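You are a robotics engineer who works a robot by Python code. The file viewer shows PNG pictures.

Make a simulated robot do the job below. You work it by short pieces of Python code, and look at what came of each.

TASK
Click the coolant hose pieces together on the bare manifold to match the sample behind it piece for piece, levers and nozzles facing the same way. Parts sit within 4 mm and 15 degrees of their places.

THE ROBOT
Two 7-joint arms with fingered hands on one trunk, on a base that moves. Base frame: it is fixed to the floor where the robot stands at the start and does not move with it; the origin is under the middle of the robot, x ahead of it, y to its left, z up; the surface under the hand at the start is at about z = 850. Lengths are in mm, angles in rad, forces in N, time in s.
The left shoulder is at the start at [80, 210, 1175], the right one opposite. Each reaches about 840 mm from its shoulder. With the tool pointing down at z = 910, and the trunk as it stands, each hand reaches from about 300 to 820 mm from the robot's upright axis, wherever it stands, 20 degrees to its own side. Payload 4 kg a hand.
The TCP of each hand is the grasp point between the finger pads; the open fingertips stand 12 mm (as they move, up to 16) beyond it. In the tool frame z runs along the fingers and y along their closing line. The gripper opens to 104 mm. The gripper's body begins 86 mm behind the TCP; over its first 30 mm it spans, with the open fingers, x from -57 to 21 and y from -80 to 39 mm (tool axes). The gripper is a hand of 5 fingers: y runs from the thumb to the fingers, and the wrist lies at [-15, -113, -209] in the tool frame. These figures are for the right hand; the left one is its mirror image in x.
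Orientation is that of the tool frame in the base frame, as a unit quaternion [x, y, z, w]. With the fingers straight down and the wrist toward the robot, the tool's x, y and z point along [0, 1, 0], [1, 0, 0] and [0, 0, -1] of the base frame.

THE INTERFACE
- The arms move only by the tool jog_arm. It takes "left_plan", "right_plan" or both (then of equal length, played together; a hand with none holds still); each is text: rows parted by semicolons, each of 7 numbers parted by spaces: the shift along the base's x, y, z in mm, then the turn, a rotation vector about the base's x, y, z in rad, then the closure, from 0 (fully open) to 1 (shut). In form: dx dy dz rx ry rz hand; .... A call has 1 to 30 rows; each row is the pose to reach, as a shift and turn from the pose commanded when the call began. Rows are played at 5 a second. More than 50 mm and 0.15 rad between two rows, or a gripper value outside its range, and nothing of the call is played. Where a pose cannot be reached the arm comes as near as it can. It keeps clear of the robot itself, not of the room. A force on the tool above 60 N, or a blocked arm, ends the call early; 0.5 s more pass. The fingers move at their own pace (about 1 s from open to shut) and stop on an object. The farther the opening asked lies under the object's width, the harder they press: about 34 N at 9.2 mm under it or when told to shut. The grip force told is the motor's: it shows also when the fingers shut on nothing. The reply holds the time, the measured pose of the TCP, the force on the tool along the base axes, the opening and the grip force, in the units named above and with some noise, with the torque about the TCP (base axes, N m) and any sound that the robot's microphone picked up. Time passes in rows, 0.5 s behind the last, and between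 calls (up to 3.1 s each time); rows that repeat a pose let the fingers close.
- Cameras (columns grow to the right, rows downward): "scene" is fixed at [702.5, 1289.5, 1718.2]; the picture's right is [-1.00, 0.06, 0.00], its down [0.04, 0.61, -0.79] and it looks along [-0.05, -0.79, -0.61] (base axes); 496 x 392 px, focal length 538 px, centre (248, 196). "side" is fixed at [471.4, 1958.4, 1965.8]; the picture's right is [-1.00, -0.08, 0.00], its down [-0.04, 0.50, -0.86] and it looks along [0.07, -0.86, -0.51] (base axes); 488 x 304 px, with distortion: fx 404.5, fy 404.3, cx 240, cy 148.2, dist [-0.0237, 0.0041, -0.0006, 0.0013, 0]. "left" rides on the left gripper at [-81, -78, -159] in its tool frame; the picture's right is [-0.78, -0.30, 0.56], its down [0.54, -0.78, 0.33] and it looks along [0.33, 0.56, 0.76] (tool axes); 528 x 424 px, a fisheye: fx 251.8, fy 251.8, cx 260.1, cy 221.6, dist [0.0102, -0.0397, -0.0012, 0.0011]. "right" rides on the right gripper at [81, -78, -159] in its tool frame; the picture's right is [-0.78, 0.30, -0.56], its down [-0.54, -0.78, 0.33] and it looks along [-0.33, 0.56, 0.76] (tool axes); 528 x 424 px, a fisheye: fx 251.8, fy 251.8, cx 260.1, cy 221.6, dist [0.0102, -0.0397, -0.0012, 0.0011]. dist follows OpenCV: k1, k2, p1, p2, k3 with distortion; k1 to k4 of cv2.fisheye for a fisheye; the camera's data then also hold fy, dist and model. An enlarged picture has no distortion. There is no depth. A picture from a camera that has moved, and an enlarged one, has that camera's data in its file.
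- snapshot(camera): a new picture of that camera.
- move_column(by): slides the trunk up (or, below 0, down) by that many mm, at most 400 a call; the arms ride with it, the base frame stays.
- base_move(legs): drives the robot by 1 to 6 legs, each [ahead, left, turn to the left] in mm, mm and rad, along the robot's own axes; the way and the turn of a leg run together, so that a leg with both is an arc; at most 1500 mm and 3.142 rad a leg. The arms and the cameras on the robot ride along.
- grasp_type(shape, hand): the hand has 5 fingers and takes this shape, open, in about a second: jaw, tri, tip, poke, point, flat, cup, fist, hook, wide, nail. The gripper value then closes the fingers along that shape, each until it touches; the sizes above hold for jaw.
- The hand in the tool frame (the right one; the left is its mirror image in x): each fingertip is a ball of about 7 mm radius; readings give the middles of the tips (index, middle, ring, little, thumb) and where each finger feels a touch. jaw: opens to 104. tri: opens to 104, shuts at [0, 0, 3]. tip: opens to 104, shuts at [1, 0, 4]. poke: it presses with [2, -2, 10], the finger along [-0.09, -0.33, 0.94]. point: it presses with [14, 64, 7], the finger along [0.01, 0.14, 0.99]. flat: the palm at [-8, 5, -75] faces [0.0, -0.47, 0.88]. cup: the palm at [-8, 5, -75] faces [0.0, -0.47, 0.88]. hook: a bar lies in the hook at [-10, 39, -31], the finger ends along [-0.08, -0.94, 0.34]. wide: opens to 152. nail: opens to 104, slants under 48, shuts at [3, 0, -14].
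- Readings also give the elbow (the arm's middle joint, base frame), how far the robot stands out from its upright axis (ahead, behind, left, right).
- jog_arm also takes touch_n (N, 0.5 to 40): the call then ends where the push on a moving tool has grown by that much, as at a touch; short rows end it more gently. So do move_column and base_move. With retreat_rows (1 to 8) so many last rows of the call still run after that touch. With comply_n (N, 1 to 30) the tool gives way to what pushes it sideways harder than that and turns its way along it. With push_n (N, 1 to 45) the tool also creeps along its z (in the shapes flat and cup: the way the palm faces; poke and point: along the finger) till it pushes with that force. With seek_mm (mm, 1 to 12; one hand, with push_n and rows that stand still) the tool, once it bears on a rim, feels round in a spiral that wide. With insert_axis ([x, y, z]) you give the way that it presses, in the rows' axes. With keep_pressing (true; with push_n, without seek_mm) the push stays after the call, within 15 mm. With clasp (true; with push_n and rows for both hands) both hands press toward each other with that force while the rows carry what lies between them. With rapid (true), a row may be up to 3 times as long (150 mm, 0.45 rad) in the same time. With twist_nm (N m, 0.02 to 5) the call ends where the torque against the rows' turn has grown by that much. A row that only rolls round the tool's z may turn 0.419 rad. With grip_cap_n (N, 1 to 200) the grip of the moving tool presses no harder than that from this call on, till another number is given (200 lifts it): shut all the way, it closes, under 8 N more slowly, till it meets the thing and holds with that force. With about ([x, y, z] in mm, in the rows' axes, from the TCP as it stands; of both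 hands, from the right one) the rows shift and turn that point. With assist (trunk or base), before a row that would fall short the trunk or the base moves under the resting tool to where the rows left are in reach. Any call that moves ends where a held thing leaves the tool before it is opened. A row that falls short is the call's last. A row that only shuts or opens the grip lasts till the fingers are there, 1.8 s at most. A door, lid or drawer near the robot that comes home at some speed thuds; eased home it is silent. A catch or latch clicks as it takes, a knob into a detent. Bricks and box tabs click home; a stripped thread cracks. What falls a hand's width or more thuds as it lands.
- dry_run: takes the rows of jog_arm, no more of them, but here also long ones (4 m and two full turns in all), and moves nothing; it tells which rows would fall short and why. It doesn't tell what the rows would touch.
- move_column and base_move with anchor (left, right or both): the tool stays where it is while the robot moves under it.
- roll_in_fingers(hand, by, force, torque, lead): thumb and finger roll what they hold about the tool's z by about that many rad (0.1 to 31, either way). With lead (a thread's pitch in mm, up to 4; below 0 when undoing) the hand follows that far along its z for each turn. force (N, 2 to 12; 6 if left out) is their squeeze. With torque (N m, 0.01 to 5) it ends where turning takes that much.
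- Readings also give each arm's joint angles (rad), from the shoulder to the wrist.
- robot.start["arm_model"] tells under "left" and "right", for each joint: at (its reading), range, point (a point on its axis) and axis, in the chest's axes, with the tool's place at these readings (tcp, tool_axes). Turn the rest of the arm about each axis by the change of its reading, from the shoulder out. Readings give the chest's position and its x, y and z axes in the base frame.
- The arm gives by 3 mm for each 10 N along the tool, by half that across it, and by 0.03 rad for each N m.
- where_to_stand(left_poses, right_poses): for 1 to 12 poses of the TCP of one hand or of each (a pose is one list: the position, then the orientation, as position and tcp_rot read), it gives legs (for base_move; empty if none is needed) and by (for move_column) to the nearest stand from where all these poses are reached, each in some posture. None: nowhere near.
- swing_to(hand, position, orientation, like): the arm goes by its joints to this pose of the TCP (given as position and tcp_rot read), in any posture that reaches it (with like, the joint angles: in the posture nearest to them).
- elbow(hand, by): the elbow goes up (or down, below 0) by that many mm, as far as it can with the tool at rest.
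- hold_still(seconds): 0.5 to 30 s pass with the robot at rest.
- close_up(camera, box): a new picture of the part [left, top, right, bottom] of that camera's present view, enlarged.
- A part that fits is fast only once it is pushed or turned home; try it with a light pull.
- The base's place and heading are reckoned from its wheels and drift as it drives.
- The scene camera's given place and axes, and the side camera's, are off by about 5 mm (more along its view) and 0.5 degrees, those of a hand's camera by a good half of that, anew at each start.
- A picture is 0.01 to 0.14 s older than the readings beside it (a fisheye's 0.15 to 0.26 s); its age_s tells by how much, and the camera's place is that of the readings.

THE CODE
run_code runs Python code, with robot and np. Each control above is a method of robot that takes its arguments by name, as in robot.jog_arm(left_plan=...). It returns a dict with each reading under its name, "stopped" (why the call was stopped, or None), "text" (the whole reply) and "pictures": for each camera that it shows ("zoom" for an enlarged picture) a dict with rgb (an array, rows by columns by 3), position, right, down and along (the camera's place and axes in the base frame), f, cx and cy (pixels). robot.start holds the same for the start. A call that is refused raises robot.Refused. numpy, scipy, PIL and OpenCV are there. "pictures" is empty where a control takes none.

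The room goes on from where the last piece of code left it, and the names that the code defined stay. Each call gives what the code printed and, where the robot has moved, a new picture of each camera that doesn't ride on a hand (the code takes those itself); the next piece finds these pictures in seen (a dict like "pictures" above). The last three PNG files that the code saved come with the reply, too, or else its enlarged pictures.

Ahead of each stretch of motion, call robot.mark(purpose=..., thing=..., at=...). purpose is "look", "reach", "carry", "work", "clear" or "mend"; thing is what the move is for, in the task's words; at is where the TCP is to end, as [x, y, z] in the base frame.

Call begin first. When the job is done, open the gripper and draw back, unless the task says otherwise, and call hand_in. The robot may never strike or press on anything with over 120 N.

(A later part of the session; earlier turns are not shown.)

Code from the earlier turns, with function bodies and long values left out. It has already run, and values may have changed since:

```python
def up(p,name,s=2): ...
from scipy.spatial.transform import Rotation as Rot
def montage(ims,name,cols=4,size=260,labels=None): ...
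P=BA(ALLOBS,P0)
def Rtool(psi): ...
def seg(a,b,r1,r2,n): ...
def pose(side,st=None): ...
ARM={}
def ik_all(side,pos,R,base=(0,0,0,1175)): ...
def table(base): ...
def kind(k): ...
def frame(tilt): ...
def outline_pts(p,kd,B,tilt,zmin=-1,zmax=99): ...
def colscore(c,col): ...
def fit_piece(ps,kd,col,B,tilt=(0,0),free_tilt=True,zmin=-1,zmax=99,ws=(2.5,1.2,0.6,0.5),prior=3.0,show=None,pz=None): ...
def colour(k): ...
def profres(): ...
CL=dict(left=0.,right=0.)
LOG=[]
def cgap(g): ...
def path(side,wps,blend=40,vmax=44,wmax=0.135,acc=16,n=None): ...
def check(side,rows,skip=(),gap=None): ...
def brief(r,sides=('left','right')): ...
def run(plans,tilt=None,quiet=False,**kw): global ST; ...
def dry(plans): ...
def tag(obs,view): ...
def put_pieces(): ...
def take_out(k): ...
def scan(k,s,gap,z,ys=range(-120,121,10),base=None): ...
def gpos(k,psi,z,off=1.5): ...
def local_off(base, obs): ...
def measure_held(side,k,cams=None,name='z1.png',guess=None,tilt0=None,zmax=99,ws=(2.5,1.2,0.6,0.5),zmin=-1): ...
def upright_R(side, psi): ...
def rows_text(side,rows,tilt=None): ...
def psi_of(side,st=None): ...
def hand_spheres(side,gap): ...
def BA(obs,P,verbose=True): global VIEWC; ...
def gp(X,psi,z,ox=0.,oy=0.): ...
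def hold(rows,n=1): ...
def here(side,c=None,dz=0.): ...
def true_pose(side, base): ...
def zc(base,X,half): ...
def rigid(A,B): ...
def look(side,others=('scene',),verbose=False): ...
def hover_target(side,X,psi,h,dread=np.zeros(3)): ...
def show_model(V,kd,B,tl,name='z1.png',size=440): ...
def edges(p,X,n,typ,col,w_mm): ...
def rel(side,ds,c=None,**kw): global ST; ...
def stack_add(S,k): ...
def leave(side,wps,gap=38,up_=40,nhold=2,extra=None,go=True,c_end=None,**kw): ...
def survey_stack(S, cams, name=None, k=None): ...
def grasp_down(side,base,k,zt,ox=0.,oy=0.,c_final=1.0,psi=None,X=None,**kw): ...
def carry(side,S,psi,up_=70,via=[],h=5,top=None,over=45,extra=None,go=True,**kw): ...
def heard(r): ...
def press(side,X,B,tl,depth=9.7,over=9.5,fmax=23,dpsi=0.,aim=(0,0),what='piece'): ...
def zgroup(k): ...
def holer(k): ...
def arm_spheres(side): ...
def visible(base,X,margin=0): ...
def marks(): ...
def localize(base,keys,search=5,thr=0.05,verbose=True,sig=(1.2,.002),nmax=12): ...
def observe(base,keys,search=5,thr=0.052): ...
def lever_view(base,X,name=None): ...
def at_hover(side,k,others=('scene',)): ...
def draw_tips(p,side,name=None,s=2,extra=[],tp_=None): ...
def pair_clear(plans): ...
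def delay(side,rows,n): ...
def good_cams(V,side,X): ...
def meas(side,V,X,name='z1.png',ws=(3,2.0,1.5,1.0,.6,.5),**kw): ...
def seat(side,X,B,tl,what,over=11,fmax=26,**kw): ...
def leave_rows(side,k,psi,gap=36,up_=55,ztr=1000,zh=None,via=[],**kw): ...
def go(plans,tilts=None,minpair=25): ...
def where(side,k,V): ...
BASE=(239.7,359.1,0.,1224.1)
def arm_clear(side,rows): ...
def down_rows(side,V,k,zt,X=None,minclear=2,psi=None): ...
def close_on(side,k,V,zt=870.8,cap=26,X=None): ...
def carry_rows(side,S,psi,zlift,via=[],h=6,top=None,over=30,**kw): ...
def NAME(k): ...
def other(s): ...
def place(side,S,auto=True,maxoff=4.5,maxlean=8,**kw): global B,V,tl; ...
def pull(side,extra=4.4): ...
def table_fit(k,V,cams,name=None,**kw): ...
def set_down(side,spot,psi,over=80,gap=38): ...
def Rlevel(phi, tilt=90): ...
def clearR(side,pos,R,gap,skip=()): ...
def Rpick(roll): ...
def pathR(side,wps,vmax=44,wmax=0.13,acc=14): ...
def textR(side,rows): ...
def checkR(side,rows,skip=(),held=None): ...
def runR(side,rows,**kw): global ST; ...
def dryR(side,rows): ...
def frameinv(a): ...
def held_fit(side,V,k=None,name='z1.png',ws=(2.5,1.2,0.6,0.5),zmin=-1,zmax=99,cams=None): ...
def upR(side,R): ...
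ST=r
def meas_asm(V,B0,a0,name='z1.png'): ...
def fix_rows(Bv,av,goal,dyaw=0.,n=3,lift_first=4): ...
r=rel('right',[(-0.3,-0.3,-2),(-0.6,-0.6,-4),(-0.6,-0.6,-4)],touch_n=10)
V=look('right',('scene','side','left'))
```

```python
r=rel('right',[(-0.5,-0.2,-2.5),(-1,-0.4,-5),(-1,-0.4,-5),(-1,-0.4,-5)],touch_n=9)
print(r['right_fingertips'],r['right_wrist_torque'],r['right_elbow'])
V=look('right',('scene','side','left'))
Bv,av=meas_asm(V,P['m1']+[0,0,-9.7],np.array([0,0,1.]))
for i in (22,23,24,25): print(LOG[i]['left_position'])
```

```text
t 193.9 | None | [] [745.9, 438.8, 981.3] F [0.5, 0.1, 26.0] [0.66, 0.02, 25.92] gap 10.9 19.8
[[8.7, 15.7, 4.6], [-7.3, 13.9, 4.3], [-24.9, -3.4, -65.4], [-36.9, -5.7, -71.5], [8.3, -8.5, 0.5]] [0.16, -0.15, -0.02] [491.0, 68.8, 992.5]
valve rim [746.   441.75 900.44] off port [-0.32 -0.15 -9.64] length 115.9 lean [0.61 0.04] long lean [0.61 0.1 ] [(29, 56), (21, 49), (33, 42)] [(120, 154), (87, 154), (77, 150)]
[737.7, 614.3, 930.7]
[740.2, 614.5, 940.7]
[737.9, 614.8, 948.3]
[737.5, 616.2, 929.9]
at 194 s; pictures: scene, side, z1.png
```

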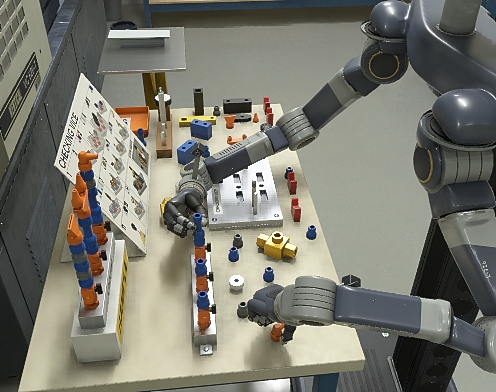

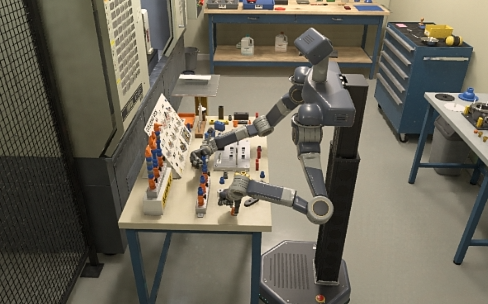

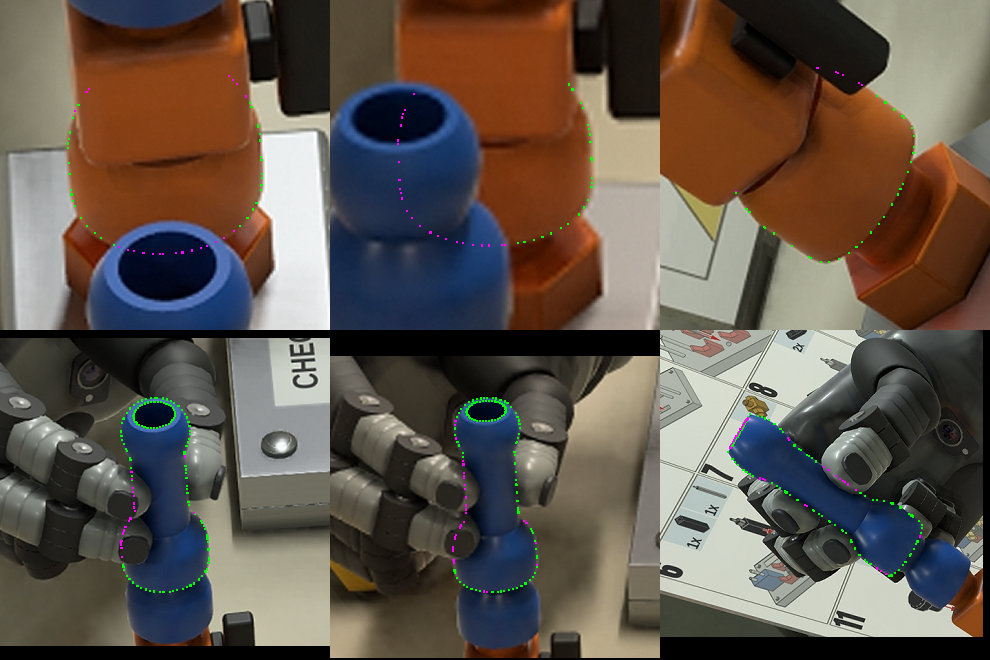

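```python
robot.mark(purpose='work',thing='light pull on the right hose',at=[747.5,439.5,986.0])
r=rel('right',[(0.3,0,8),(0.6,0,15),(0.8,0,19),(0.8,0,21),(0.8,0,21),(0.8,0,21)])
print(r['right_fingertips'],r['right_wrist_torque'],r['right_elbow'])
V=look('right',('scene','side','left'))
Bv,av=meas_asm(V,P['m1']+[0,0,-9.],np.array([0,0,1.]))
```

```text
t 195.2 | None | [] [748.0, 439.7, 986.8] F [0.3, 0.8, -0.9] [-0.28, 0.45, 0.09] gap 11.0 20.6
[[8.2, 15.0, 4.7], [-8.0, 11.7, 2.7], [-24.9, -3.4, -65.4], [-36.9, -5.7, -71.5], [5.7, -10.2, 2.2]] [0.03, 0.0, -0.02] [492.2, 67.2, 994.2]
valve rim [746.2  441.58 903.5 ] off port [-0.12 -0.33 -6.58] length 116.0 lean [0.39 0.7 ] long lean [0.39 0.67] [(37, 56), (15, 50), (31, 41)] [(129, 155), (88, 154), (81, 150)]
at 195 s; pictures: scene, side, z1.png
```

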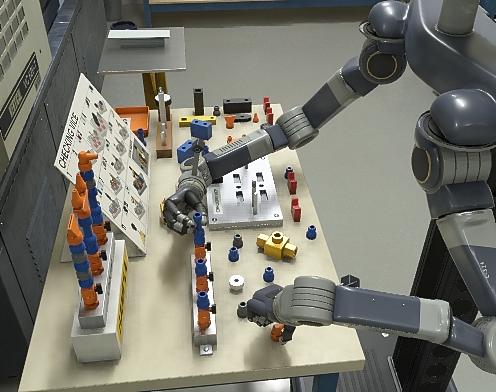

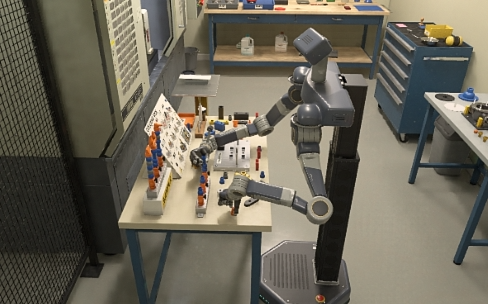

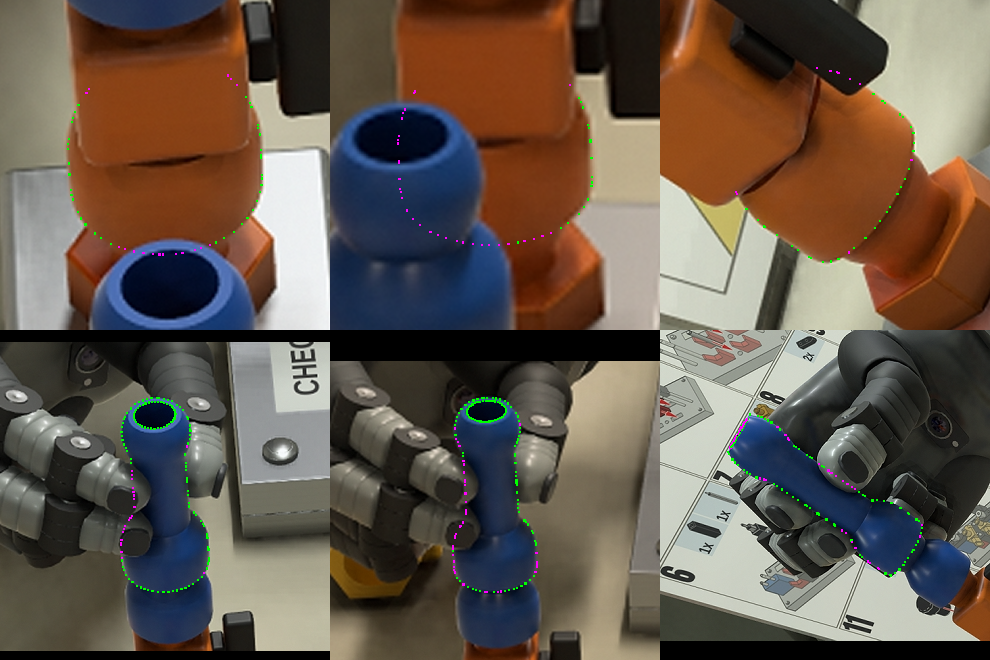

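```python
robot.mark(purpose='mend',thing='lift the valve clear and press it home again',at=[748.0,439.7,996.0])
r=rel('right',[(0,0,z) for z in (8,20,32,36,32,22,13,9,9,9)])
print(r['right_fingertips'],r['right_wrist_torque'],r['right_elbow'])
V=look('right',('scene','side','left'))
Bv,av=meas_asm(V,P['m1']+[0,0,2.4],np.array([0,0,1.]))
```

```text
t 197.3 | None | [] [747.4, 440.5, 998.1] F [0.0, 0.6, -0.4] [0.06, 0.41, -0.29] gap 10.6 19.8
[[8.2, 15.0, 4.7], [-9.6, 11.1, 3.6], [-24.9, -3.4, -65.4], [-36.9, -5.7, -71.5], [7.3, -9.7, 2.1]] [0.0, 0.01, 0.01] [491.5, 66.9, 995.7]
valve rim [742.22 439.41 913.46] off port [-4.11 -2.49  3.37] length 115.7 lean [1.04 2.39] long lean [-1.18  2.48] [(47, 55), (30, 49), (17, 40)] [(52, 155), (35, 154), (36, 150)]
at 197 s; pictures: scene, side, z1.png
```

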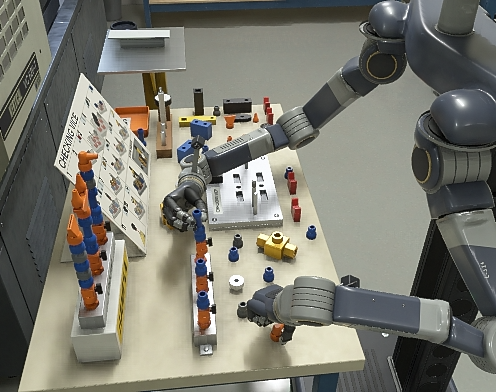

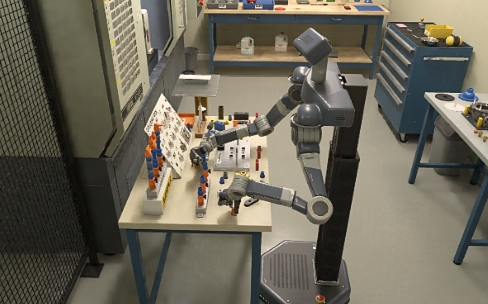

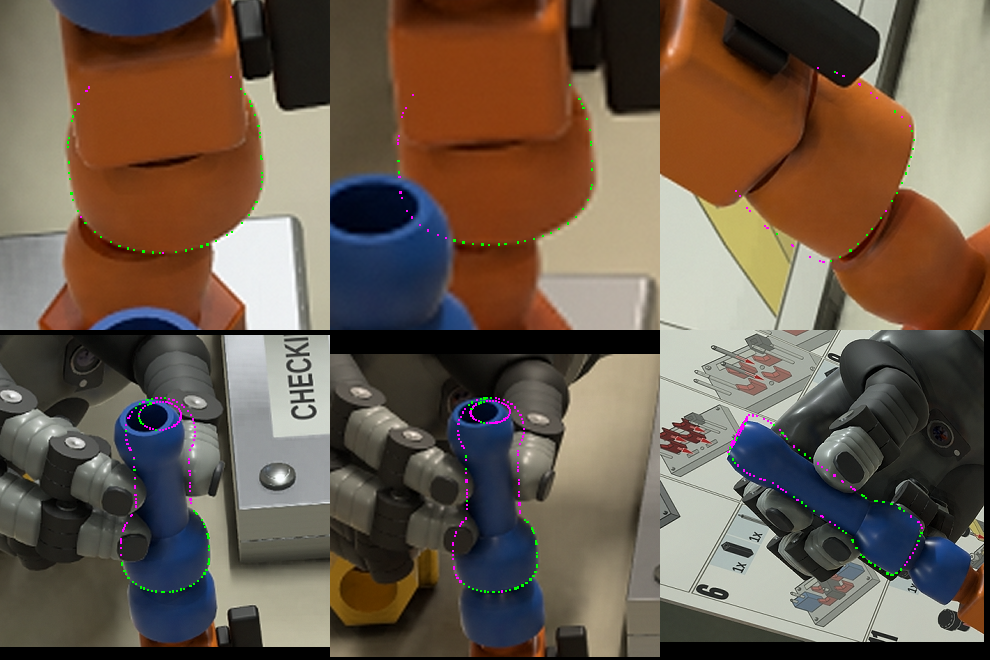

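```python
a0=np.array([0.045,0.045,1.]);a0/=np.linalg.norm(a0)
Bv,av=meas_asm(V,Bv,a0); Bv,av=meas_asm(V,Bv,av)
```

```text
valve rim [742.02 438.29 913.01] off port [-4.3  -3.62  2.92] length 116.1 lean [2.88 2.99] long lean [2.88 3.01] [(49, 57), (33, 50), (26, 40)] [(125, 154), (96, 154), (55, 151)]
valve rim [741.98 438.11 913.04] off port [-4.35 -3.8   2.95] length 116.1 lean [2.89 3.12] long lean [2.9  2.93] [(51, 57), (35, 50), (26, 40)] [(123, 154), (99, 154), (52, 151)]
at 197 s; pictures: z1.png
```

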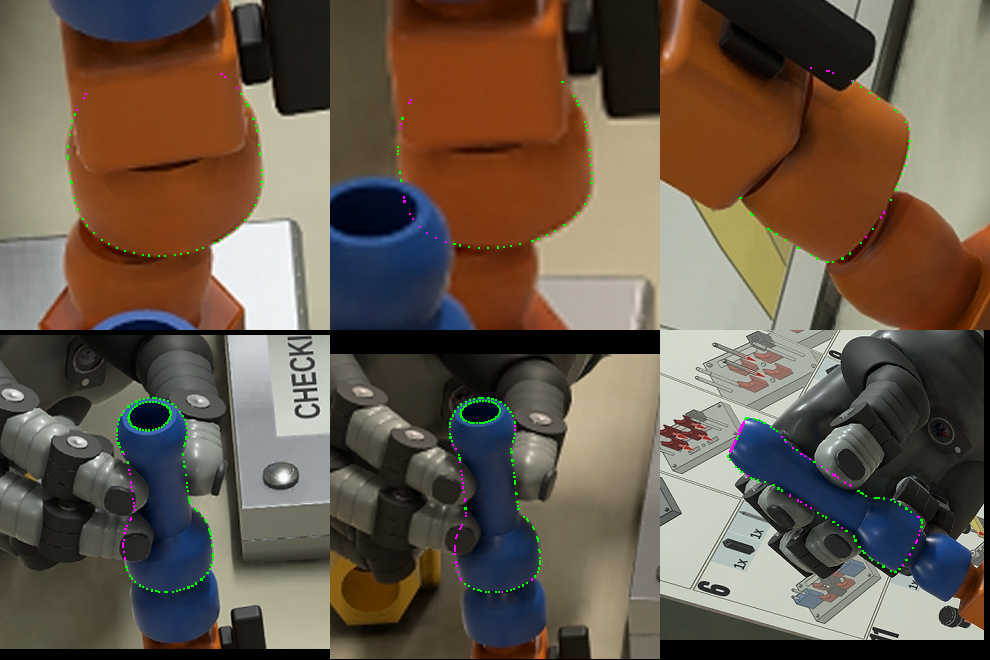

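```python
robot.mark(purpose='work',thing='click the valve home on the right port',at=[747.5,439.3,984.0])
r=rel('right',[(2.5,2.2,0),(4.6,4.0,0),(4.6,4.0,-1),(4.6,4.0,-4),(4.5,3.9,-7),(3,2.2,-9),(1.2,0.3,-10),(0.3,-0.8,-10),(0.3,-0.8,-10)],touch_n=5)
V=look('right',('scene','side','left'))
Bv,av=meas_asm(V,P['m1']+[0,0,-6.5],np.array([0,0,1.]))
if not r['stopped'] and np.linalg.norm((Bv-P['m1'])[:2])<1.2 and (Bv-P['m1'])[2]<-4:
    d=(Bv-P['m1'])[2]+9.7; lx,ly=-av[:2]*85*0.8
    r=rel('right',[(lx*f,ly*f,-d-z) for f,z in ((.5,0),(1,4),(1,8),(1,12),(1,14),(1,14))],touch_n=24)
    V=look('right',('scene','side','left'))
    Bv,av=meas_asm(V,P['m1']+[0,0,-9.7],np.array([0,0,1.]))
print(r['right_fingertips'],r['right_wrist_torque'],r['right_elbow'])
```

```text
t 199.4 | None | [] [747.9, 440.2, 987.1] F [0.3, 0.4, -0.8] None gap 10.6 20.0
valve rim [746.04 441.66 901.96] off port [-0.29 -0.25 -8.13] length 116.1 lean [1.14 0.16] long lean [ 1.16 -0.11] [(33, 56), (22, 49), (32, 41)] [(120, 155), (90, 154), (57, 150)]
t 201.0 | None | [] [746.4, 438.8, 982.9] F [1.1, 1.6, 20.4] None gap 9.1 20.1
valve rim [745.85 441.78 900.52] off port [-0.48 -0.13 -9.57] length 115.9 lean [ 0.37 -0.31] long lean [ 0.37 -0.27] [(31, 56), (21, 49), (34, 41)] [(120, 155), (85, 154), (71, 150)]
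[[9.4, 14.3, 5.2], [-9.1, 12.9, 5.2], [-24.9, -3.4, -65.4], [-36.9, -5.7, -71.5], [7.7, -10.3, 2.3]] [0.16, -0.14, -0.01] [487.5, 74.1, 987.8]
at 201 s; pictures: scene, side, z1.png
```

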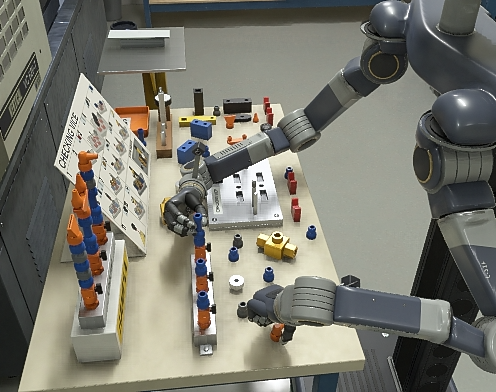

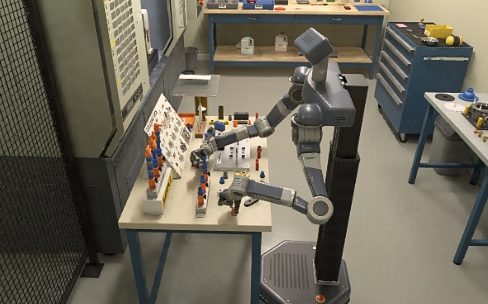

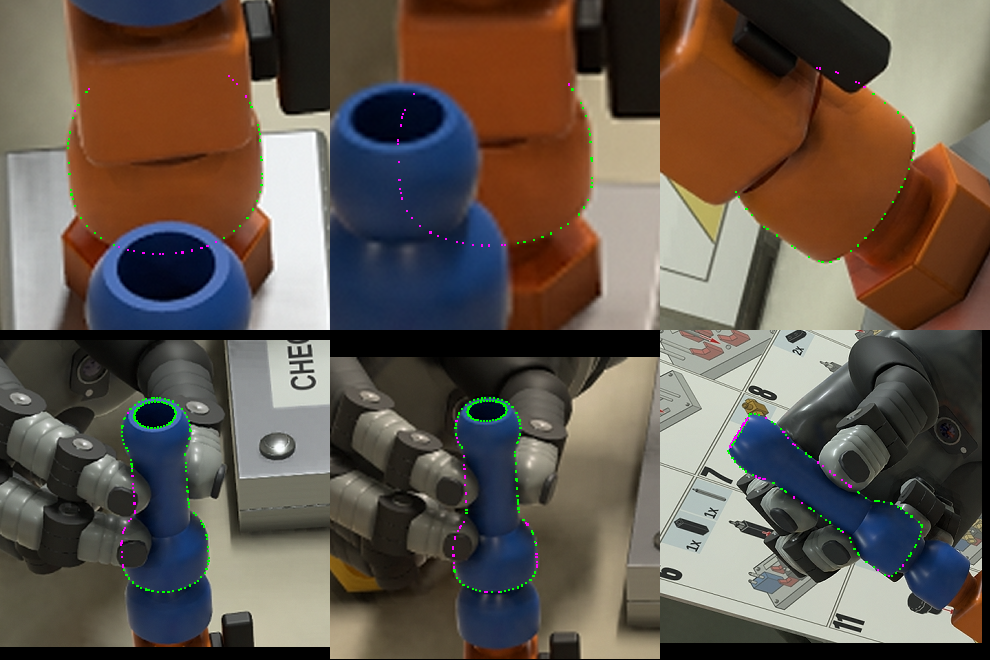

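```python
def Rsl(psi,al):
    # Rtool(psi) rolled about tool y by al; al>0 raises tool +x, al<0 raises tool -x
    R=Rtool(np.radians(psi)); s=1 if (Rot.from_rotvec(R[:,1]*0.1).as_matrix()@R)[2,0]>0 else -1
    return Rot.from_rotvec(s*R[:,1]*np.radians(al)).as_matrix()@R
def sph(side,p,Q,gap,E=None):
    S=hand_spheres(side,gap); C=np.c_[S[:,:3]@Q.T+p,S[:,3]]
    if E is not None: C=np.vstack([C,seg(p+Q@ARM[side]['w'],E,45,50,10)])
    return C
def dsph(A,B): return (np.linalg.norm(A[:,None,:3]-B[None,:,:3],axis=2)-A[:,None,3]-B[None,:,3]).min()
RS=arm_spheres('right'); m1=P['m1']
stackC=np.array([[m1[0],m1[1],z,r_] for z,r_ in [(936,11.5),(945,10),(956,11.5),(965,10),(975,7),(985,7),(995,7),(1008,9)]])
lev=np.array([[m1[0]-19,m1[1]-1,z,4.5] for z in (911,917,923,929,934)])
def evalL(psi,al,p,gap=20):
    Q=Rsl(psi,al); o,d=ik_all('left',p,Q,BASE)
    if o is None: return 'far'
    Qs,m,Es,_=o; i=m.min(1).argmax(); C=sph('left',p,Q,gap,Es[i])
    return 'marg %.2f j%d'%(m[i].min(),m[i].argmin()+1),'E',Es[i].round().tolist(),clearR('left',p,Q,gap+14,skip=('SC','SClever','m1')),'R %.0f'%dsph(C,RS),'stack %.1f'%dsph(C[:-11][C[:-11,2]>p[2]+3],stackC),'lev %.1f'%dsph(C,lev),np.round(Qs[i],2).tolist()
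for phi in (3,-15,-30,-45):
    for al in (45,58,70):
        p=np.r_[m1[:2]-5*np.array([np.cos(np.radians(phi)),np.sin(np.radians(phi))]),920]
        print(phi,al,evalL(phi+90,-al,p))
print(ARM['left']['lim'])
```

```text
3 45 ('marg 0.48 j1', 'E', [327.0, 429.0, 958.0], (np.float64(24.4), 'man'), 'R 8', 'stack 6.0', 'lev -0.3', [-1.38, 0.52, 0.91, 1.53, -1.34, -1.51, 2.22])
3 58 ('marg 0.49 j7', 'E', [324.0, 483.0, 936.0], (np.float64(25.0), 'man'), 'R 18', 'stack 8.5', 'lev 2.2', [-1.34, 0.34, 0.7, 1.52, -1.33, -1.51, 2.52])
3 70 ('marg 0.21 j7', 'E', [291.0, 473.0, 941.0], (np.float64(3.4), 'br2'), 'R 27', 'stack 9.4', 'lev 3.3', [-1.65, 0.36, 1.1, 1.46, -1.59, -1.33, 2.79])
-15 45 ('marg 0.56 j6', 'E', [329.0, 519.0, 928.0], (np.float64(18.8), 'SB'), 'R 14', 'stack 6.0', 'lev 2.6', [-1.12, 0.23, 0.52, 1.75, -0.97, -1.45, 2.04])
-15 58 ('marg 0.63 j7', 'E', [315.0, 566.0, 923.0], (np.float64(19.7), 'SB'), 'R 25', 'stack 8.5', 'lev 4.9', [-0.83, 0.07, 0.13, 1.75, -1.04, -1.33, 2.37])
-15 70 ('marg 0.28 j7', 'E', [316.0, 603.0, 925.0], (np.float64(8.8), 'br2'), 'R 32', 'stack 9.4', 'lev 5.8', [0.97, 0.08, -1.78, 1.69, -1.17, -1.28, 2.72])
-30 45 ('marg 0.68 j4', 'E', [313.0, 556.0, 924.0], (np.float64(14.4), 'SB'), 'R 20', 'stack 6.0', 'lev 2.0', [-1.04, 0.09, 0.52, 1.89, -0.73, -1.25, 1.8])
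-30 58 ('marg 0.65 j3', 'E', [336.0, 659.0, 938.0], (np.float64(11.3), 'SB'), 'R 31', 'stack 8.5', 'lev 1.9', [1.15, 0.28, -1.92, 1.88, -0.73, -1.21, 2.35])
-30 70 ('marg 0.29 j7', 'E', [323.0, 680.0, 945.0], (np.float64(9.9), 'SB'), 'R 36', 'stack 9.4', 'lev 1.8', [1.36, 0.33, -2.2, 1.82, -0.96, -1.07, 2.71])
-45 45 ('marg 0.61 j4', 'E', [305.0, 588.0, 924.0], (np.float64(6.4), 'SBlever'), 'R 24', 'stack 6.0', 'lev -2.9', [1.02, 0.04, -1.42, 1.96, -0.38, -1.08, 1.51])
-45 58 ('marg 0.54 j3', 'E', [346.0, 728.0, 971.0], (np.float64(1.5), 'SBlever'), 'R 34', 'stack 8.5', 'lev -3.0', [1.27, 0.54, -2.02, 1.94, -0.46, -0.95, 2.3])
-45 70 ('marg 0.33 j1', 'E', [306.0, 718.0, 963.0], (np.float64(-1.8), 'SBlever'), 'R 39', 'stack 9.4', 'lev -3.1', [1.54, 0.48, -2.23, 1.86, -0.78, -0.69, 2.6])
[[-1.87  1.87]
 [-1.15  2.16]
 [-2.57  2.57]
 [ 0.03  2.57]
 [-2.86  2.86]
 [-2.01  2.01]
 [-3.    3.  ]]
at 201 s; pictures: none, as the robot has not moved
```

```python
QV=Rsl(93,-60); print(QV.round(2))
gV=np.r_[m1[:2]+[-6,-0.3],922.]; pre=gV-QV[:,2]*32+[0,0,2]
t,R=pose('left'); print(t,CL)
rowsL=pathR('left',[(t+[0,0,60],None,None,25),(np.array([615,570,1000.]),Rsl(5,-5),None,60),(pre-QV[:,2]*45+[0,5,8],Rsl(85,-52),cgap(38),30),(pre,QV,cgap(38))],wmax=0.14)
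print(len(rowsL)); print(dryR('left',rowsL[:30])); print(checkR('left',rowsL,skip=('el',)))
q=np.array(ST['left_joint angles'])
for p,Q,c in rowsL[::2]+rowsL[-1:]:
    (Qs,m,Es,_),d=ik_all('left',p,Q,BASE); i=(((Qs-q)**2).sum(1)+10*np.maximum(0.15-m.min(1),0)).argmin(); q=Qs[i]
    print(p.round(),clearR('left',p,Q,40),'R %.0f'%dsph(sph('left',p,Q,40,Es[i]),RS),Es[i].round(),q.round(2))
```

```text
[[-0.5  -0.05  0.86]
 [-0.03  1.    0.05]
 [-0.87 -0.   -0.5 ]]
[599.8 622.6 873. ] {'left': 0.6310679611650485, 'right': 1.0}
27
['every row is in reach']
((np.float64(15.6), 'SClever', 26), (61, 'clamp1'), array([392., 566., 933.]), np.float64(0.06))
[600. 623. 881.] (np.float64(8.6), 'el') R 183 [ 273.  798. 1034.] [ 1.67  0.88 -1.63  1.86  1.44 -1.32 -1.01]
[600. 620. 935.] (np.float64(40.1), 'el') R 172 [ 282.  817. 1057.] [ 1.63  0.98 -1.52  1.96  1.52 -1.36 -0.83]
[604. 609. 950.] (np.float64(53.7), 'el') R 159 [ 273.  811. 1051.] [ 1.66  0.96 -1.52  2.08  1.37 -1.3  -0.49]
[607. 597. 965.] (np.float64(68.9), 'el') R 150 [ 277.  806. 1043.] [ 1.65  0.93 -1.51  2.2   1.16 -1.31 -0.1 ]
[610. 586. 980.] (np.float64(84.7), 'SAlever') R 147 [ 299.  800. 1033.] [ 1.56  0.88 -1.47  2.3   0.93 -1.42  0.29]
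[614. 574. 994.] (np.float64(88.4), 'SA_') R 146 [ 339.  791. 1023.] [ 1.38  0.85 -1.4   2.37  0.72 -1.61  0.67]
[622. 555. 997.] (np.float64(85.1), 'SB_') R 135 [351. 759. 993.] [ 1.29  0.7  -1.44  2.42  0.42 -1.7   0.92]
[632. 534. 992.] (np.float64(72.7), 'SB_') R 118 [341. 742. 979.] [ 1.31  0.61 -1.69  2.45  0.07 -1.65  1.21]
[641. 513. 987.] (np.float64(63.4), 'SB_') R 101 [343. 716. 963.] [ 1.27  0.5  -1.89  2.41 -0.29 -1.67  1.51]
[651. 492. 982.] (np.float64(58.2), 'SB_') R 84 [351. 681. 947.] [ 1.11  0.37 -1.93  2.31 -0.6  -1.75  1.78]
[661. 471. 977.] (np.float64(58.2), 'SB_') R 64 [307. 593. 925.] [ 1.17  0.04 -1.98  2.16 -0.96 -1.66  1.88]
[670. 450. 972.] (np.float64(56.4), 'SClever') R 44 [374. 592. 930.] [ 0.09  0.23 -1.1   1.98 -0.94 -1.94  2.26]
[699. 441. 951.] (np.float64(26.0), 'SClever') R 21 [374. 564. 929.] [-0.31  0.24 -0.67  1.73 -1.04 -1.88  2.52]
[713. 440. 940.] (np.float64(16.5), 'SClever') R 21 [376. 554. 930.] [-0.41  0.26 -0.55  1.63 -1.08 -1.85  2.61]
[713. 440. 940.] (np.float64(16.5), 'SClever') R 21 [376. 554. 930.] [-0.41  0.26 -0.55  1.63 -1.08 -1.85  2.61]
at 201 s; pictures: scene, side
```

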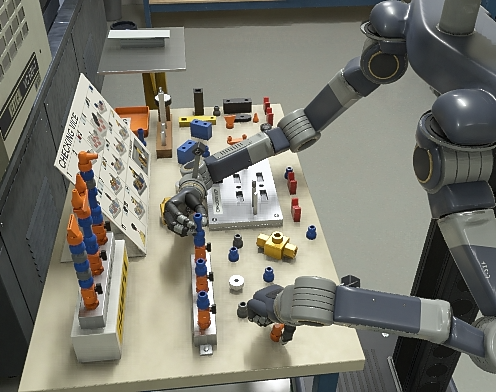

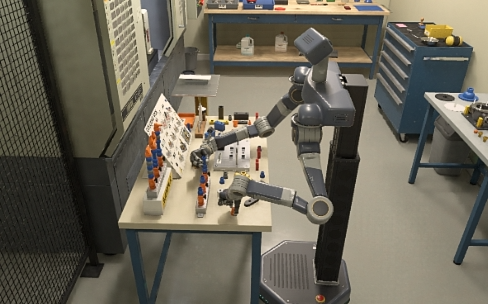

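```python
def run2(rl,rr,**kw):
    global ST
    n=max(len(rl),len(rr)); rl=rl+[rl[-1]]*(n-len(rl)); rr=rr+[rr[-1]]*(n-len(rr))
    f=lambda s,rows: rows if isinstance(rows[0],str) else textR(s,rows).split('; ')
    r=robot.jog_arm(left_plan='; '.join(f('left',rl)),right_plan='; '.join(f('right',rr)),**kw); ST=r; LOG.append({k:v for k,v in r.items() if k!='pictures'})
    for s,rows in (('left',rl),('right',rr)): CL[s]=float(rows[-1].split()[-1]) if isinstance(rows[-1],str) else rows[-1][2]
    brief(r); return r
robot.mark(purpose='mend',thing='pinch the loose valve to click it home',at=[float(v) for v in gV])
r=run2(rowsL+[rowsL[-1]]*3,['0.3 0.2 %.1f 0 0 0 1'%z for z in (3,6.5,9.5)])
V=look('left',('scene','side','right'),verbose=True)
Bv,av=meas_asm(V,P['m1']+[0,0,-9.7],np.array([0,0,1.]))
tt,RT=true_pose('left',V['left']); print('true-read',tt-pose('left')[0],np.degrees(Rot.from_matrix(RT@pose('left')[1].T).as_rotvec()))
up(V['left'],'z2.png')
```

```text
t 207.1 stopped None ["left joints allow a turn about the tool's z of: [3.491, -2.269]", "right joints allow a turn about the tool's z of: [2.269, -0.698]"]
  left [712.6, 439.8, 939.8] psi 92.8 lean [-49.55  -2.69] F [-0.8, 0.1, 1.0] T [0.0, 0.0, 0.01] gap 40.0 grip 0.1 elbow [271.8, 451.7, 953.3] q [ 1.35 -0.47 -1.91  1.63 -1.55 -1.39  2.49]
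  right [746.8, 437.5, 984.7] psi 40.6 lean [ 28.55 -49.67] F [0.5, 1.0, 5.5] T [0.1, -0.09, -0.04] gap 10.4 grip 20.1 elbow [486.7, 73.7, 987.4] q [ 0.33  0.7  -1.    0.91  2.41 -1.09 -0.44]
loc left [-0.07 -1.29  0.65  0.62  1.41 -0.46] {'g1': 0.11, 'b3': 0.03, 'tB2': 0.15, 'xcl2': 0.27, 'tA2': 0.21, 'xcl1': 0.16}
loc right [-2.08  0.47  0.69  0.63  0.81 -0.52] {'b3': 0.02, 'g2': 0.01}
valve rim [745.95 441.38 900.18] off port [-0.37 -0.53 -9.91] length 116.4 lean [ 0.39 -0.45] long lean [ 0.43 -0.68] [(36, 56), (20, 49), (14, 62)] [(128, 155), (84, 154), (122, 162)]
true-read [-0.1   1.36  0.18] [-0.02  0.09  0.02]
at 207 s; pictures: scene, side, z1.png, z2.png
```

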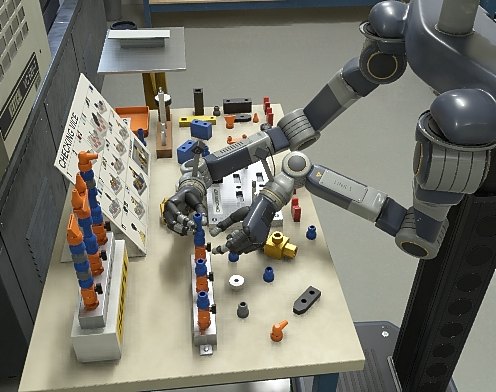

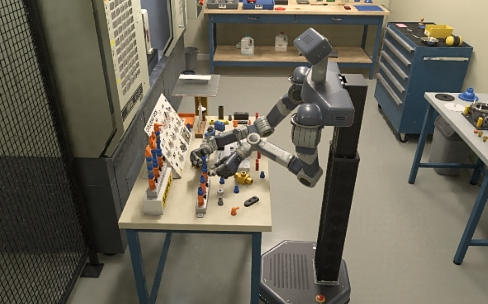

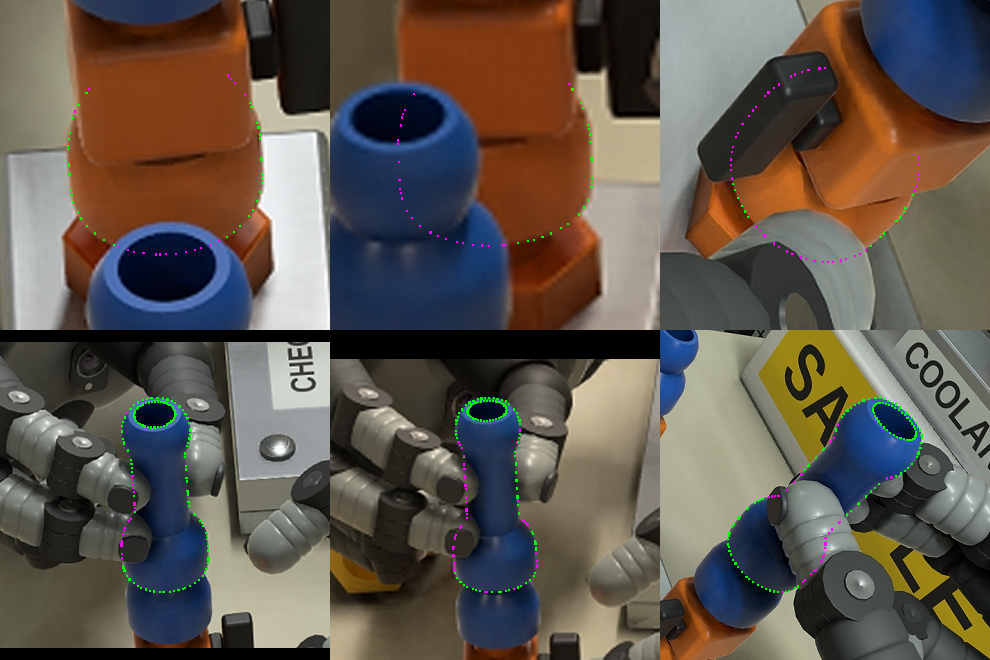

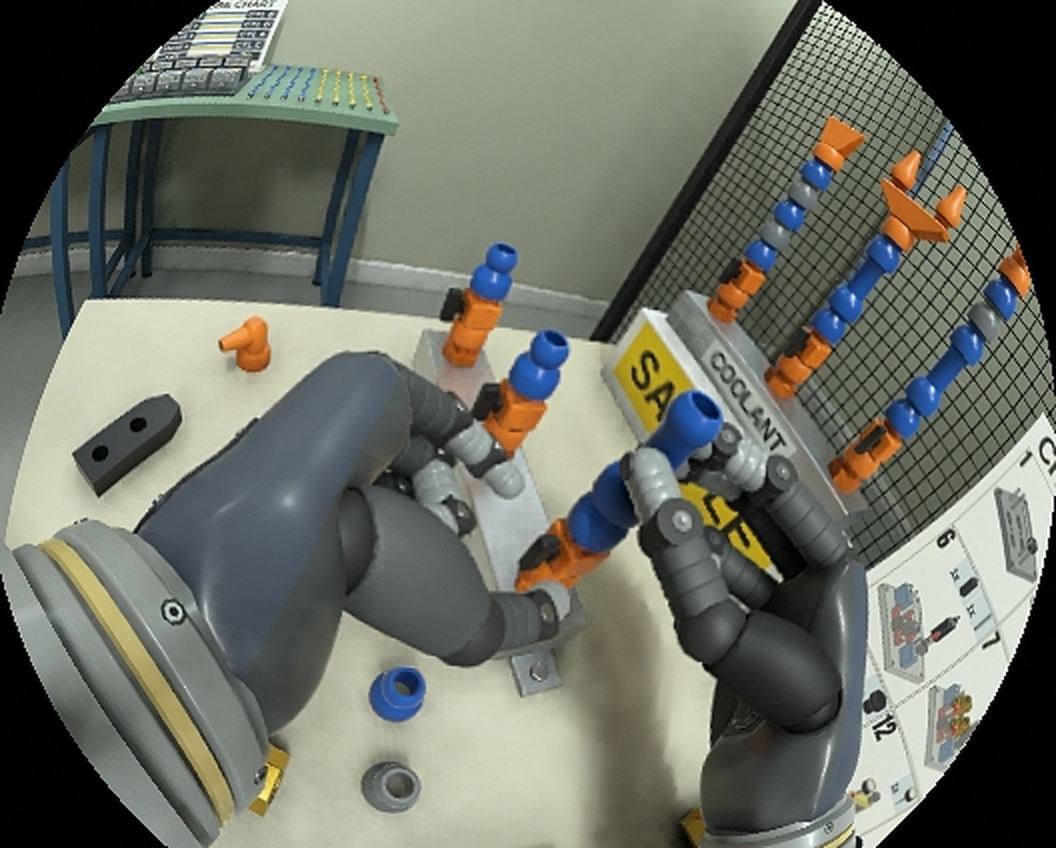

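```python
t,R=pose('left'); g=np.array([740.3,440.0,921.5]); d=g-t
r=rel('left',[d*f for f in (0.25,0.55,0.8,0.95,1,1,1)],c=cgap(32),touch_n=3)
V=look('left',('scene','side','right'))
tt,RT=true_pose('left',V['left']); print('true',tt,'rel. valve',tt-Bv, r['left_touch'] if 'left_touch' in r else None,r['right_wrist_force'],r['left_fingertips'])
X=np.array([738,442,922.])
montage([zc(V[c],X,34)['rgb'] for c in ('scene','side','left')],'z1.png',cols=3,size=420)
```

```text
t 209.1 | None | [] [740.5, 439.5, 920.1] F [-1.3, 0.3, 0.5] [0.08, -0.15, -0.15] gap 29.3 0.0
true [741.15 441.33 920.7 ] rel. valve [-4.81 -0.05 20.52] None [0.2, 1.7, 5.7] [[-0.4, 23.2, 4.2], [7.9, -3.5, -47.3], [25.0, -6.9, -54.6], [36.0, -8.7, -61.9], [0.4, -23.3, 2.9]]
at 209 s; pictures: scene, side, z1.png
```

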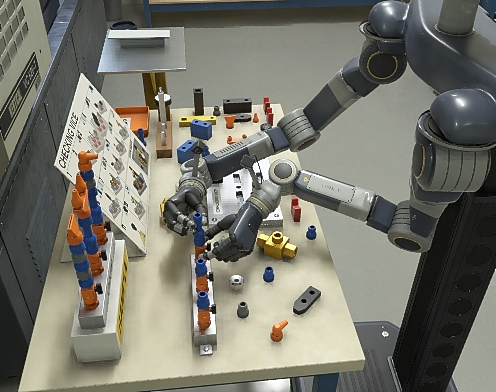

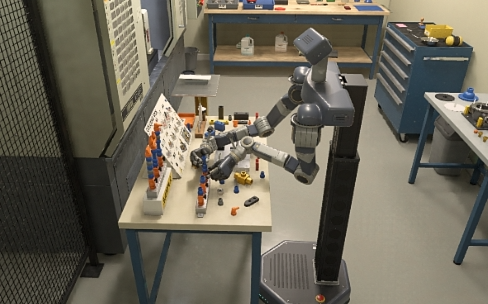

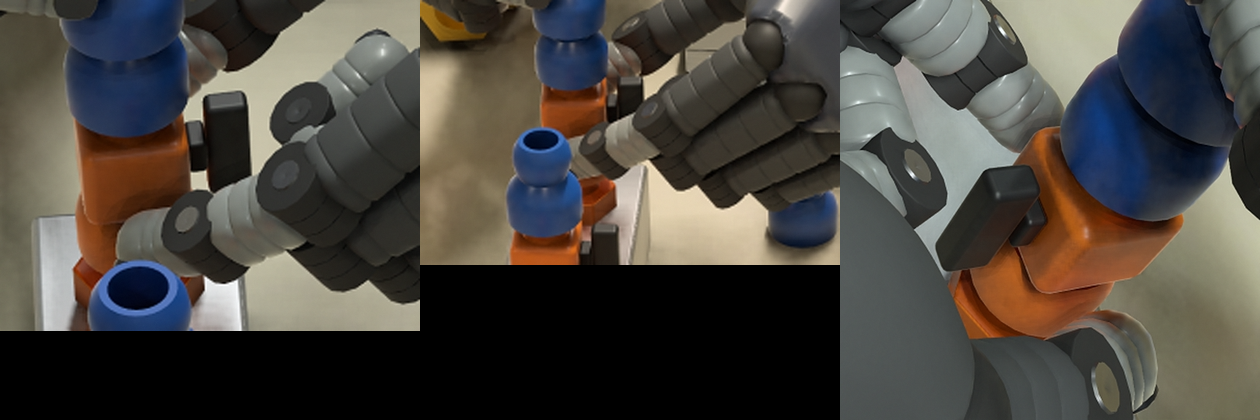

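```python
r=rel('left',[(1.8,0,0.8)]*5,c=[cgap(27),cgap(22),cgap(16),1,1],grip_cap_n=26)
print(r['left_touch'] if 'left_touch' in r else None,r['right_wrist_force'],r['left_fingertips'],r['left_wrist_torque'])
V=look('left',('scene','side','right'))
montage([zc(V[c],X,34)['rgb'] for c in ('scene','side','left')],'z2.png',cols=3,size=420)
Bv,av=meas_asm(V,P['m1']+[0,0,-9.7],np.array([0,0,1.]))
```

```text
t 211.0 | None | [] [742.7, 439.3, 922.9] F [0.0, 3.1, -0.3] [0.64, 1.28, -0.39] gap 16.8 25.8
[[0.6, 12.5, 4.2], None, None, None, [-0.1, -10.1, 0.8]] [0.0, 0.4, 6.0] [[-0.2, 15.7, 4.1], [9.1, -2.8, -57.2], [25.7, -6.3, -63.5], [36.1, -6.2, -69.4], [0.3, -15.6, 1.6]] [0.02, -0.02, 0.04]
valve rim [746.16 440.63 899.73] off port [ -0.17  -1.28 -10.35] length 116.8 lean [0.41 0.09] long lean [ 0.55 -0.38] [(17, 56), (10, 49), (9, 61)] [(122, 155), (90, 154), (113, 158)]
at 211 s; pictures: scene, side, z2.png, z1.png
```

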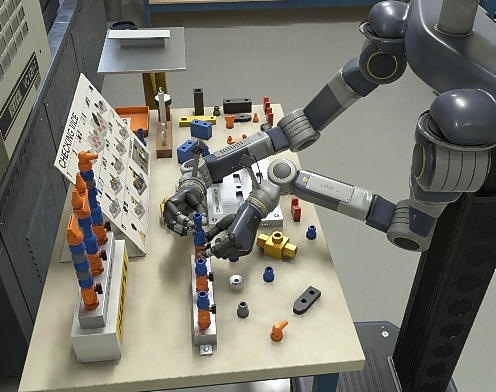

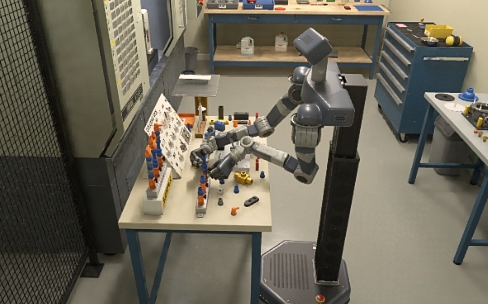

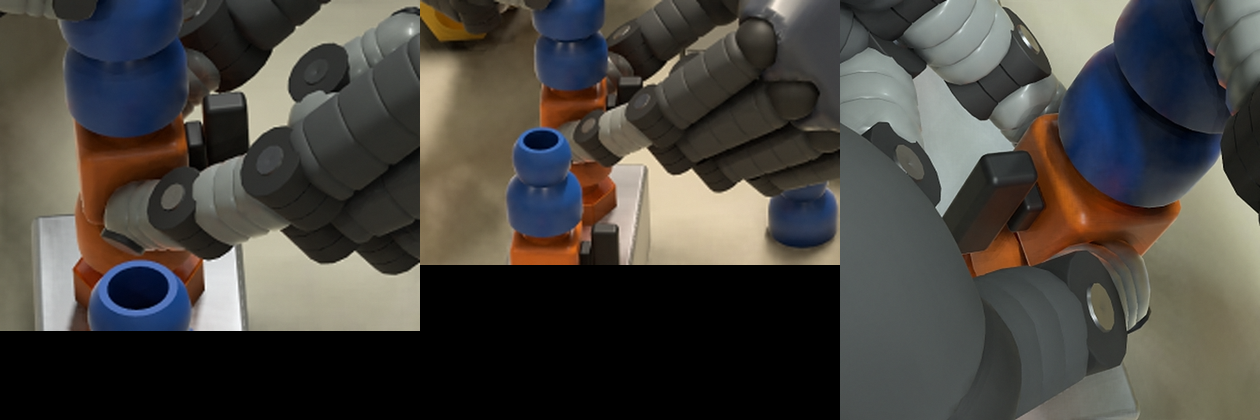

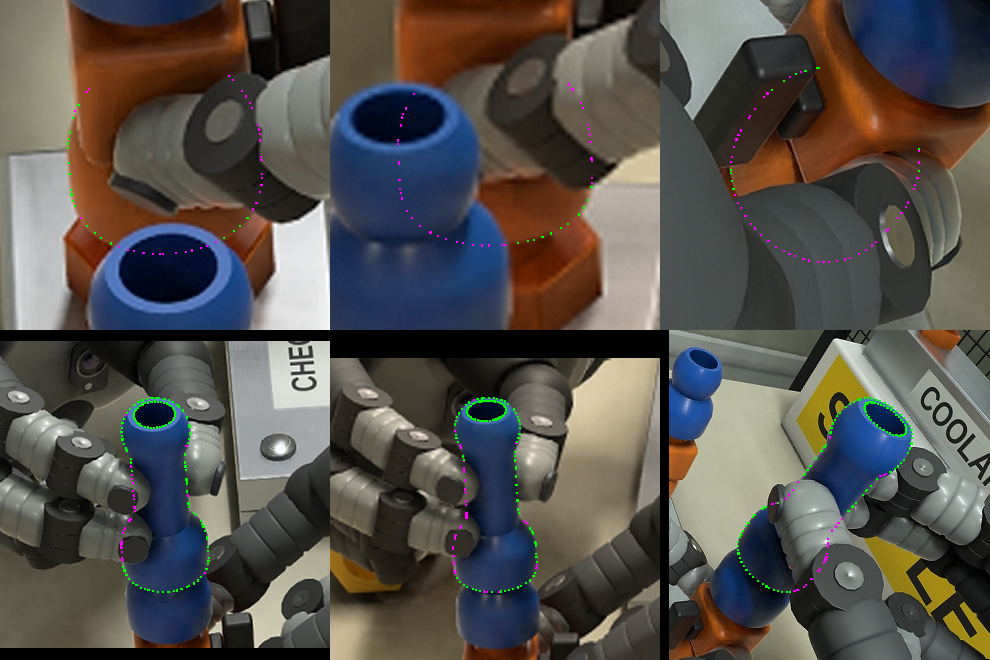

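```python
a=lever_view(V['left'],np.r_[m1[:2],936.5]); b=lever_view(V['scene'],np.r_[m1[:2],936.5]); c=lever_view(V['left'],np.r_[P['m2'][:2],936.5]); d=lever_view(V['scene'],np.r_[P['m2'][:2],936.5])
montage([a,b,c,d],'z1.png',cols=2,size=520)
```

```text
at 211 s; pictures: z1.png
```

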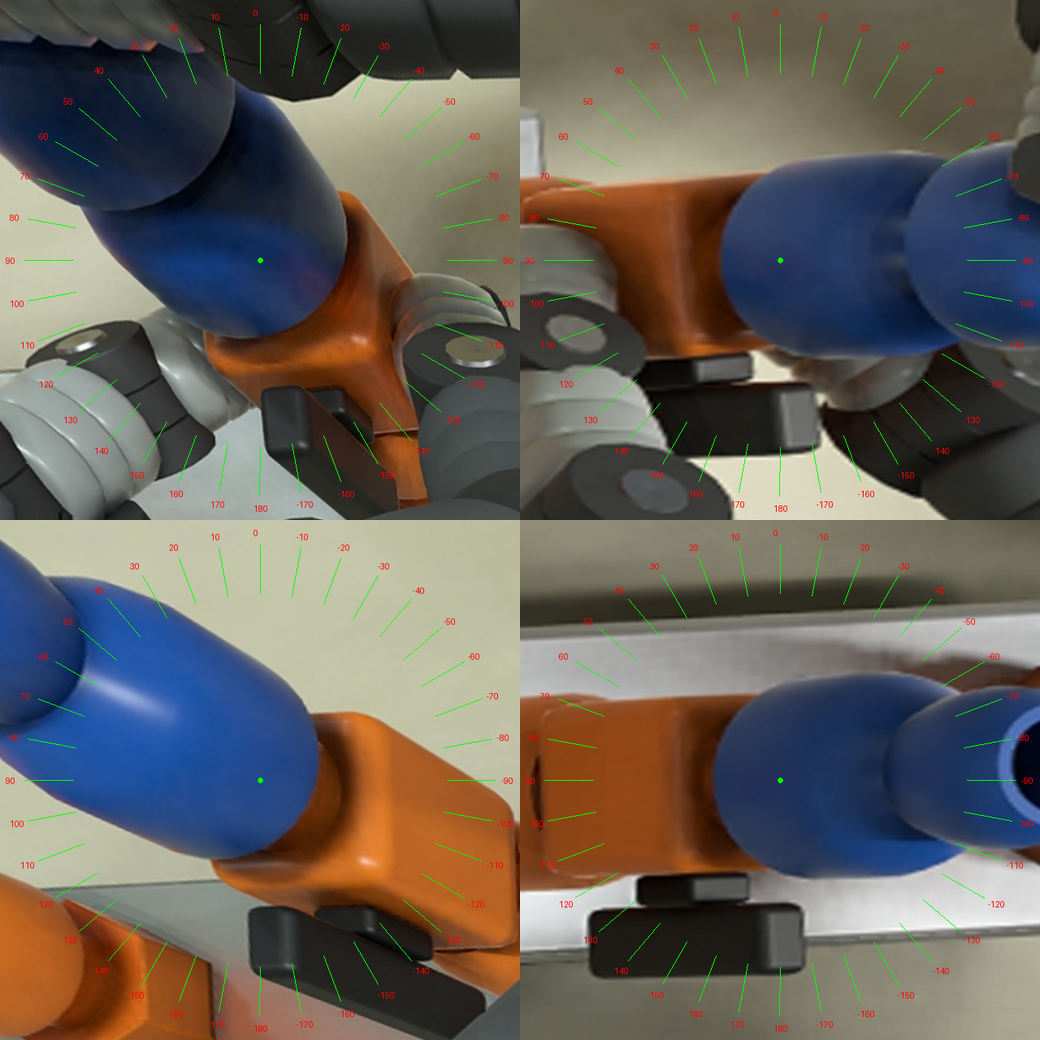

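```python
robot.mark(purpose='work',thing='click the valve home on the right port',at=[742.7,439.8,921.5])
r=rel('left',[(0,0.4,-z) for z in (2.5,5,7.5,10,12,12)],touch_n=20)
print(r['left_touch'] if 'left_touch' in r else None,r['right_wrist_force'],r['left_fingertips'],r['left_wrist_torque'])
V=look('left',('scene','side','right'))
montage([zc(V[c],X,34)['rgb'] for c in ('scene','side','left')],'z2.png',cols=3,size=420)
Bv,av=meas_asm(V,P['m1']+[0,0,-9.7],np.array([0,0,1.]))
```

```text
t 212.4 | None | ['heard: snap'] [742.3, 439.9, 919.4] F [0.8, 2.0, 19.9] None gap 17.4 25.6
[[-0.6, 12.0, 4.7], None, None, None, [-2.9, -10.4, 3.4]] [1.8, 2.5, 4.3] [[-1.5, 15.4, 3.4], [7.7, -2.2, -59.5], [24.7, -4.6, -64.5], [37.3, -4.8, -71.5], [-3.1, -14.6, 2.1]] [0.13, -0.07, -0.03]
valve rim [746.24 440.95 899.66] off port [ -0.08  -0.96 -10.42] length 116.8 lean [-0.05  0.1 ] long lean [-0.03 -0.37] [(20, 55), (5, 49), (9, 61)] [(119, 154), (95, 154), (111, 158)]
at 212 s; pictures: scene, side, z2.png, z1.png
```

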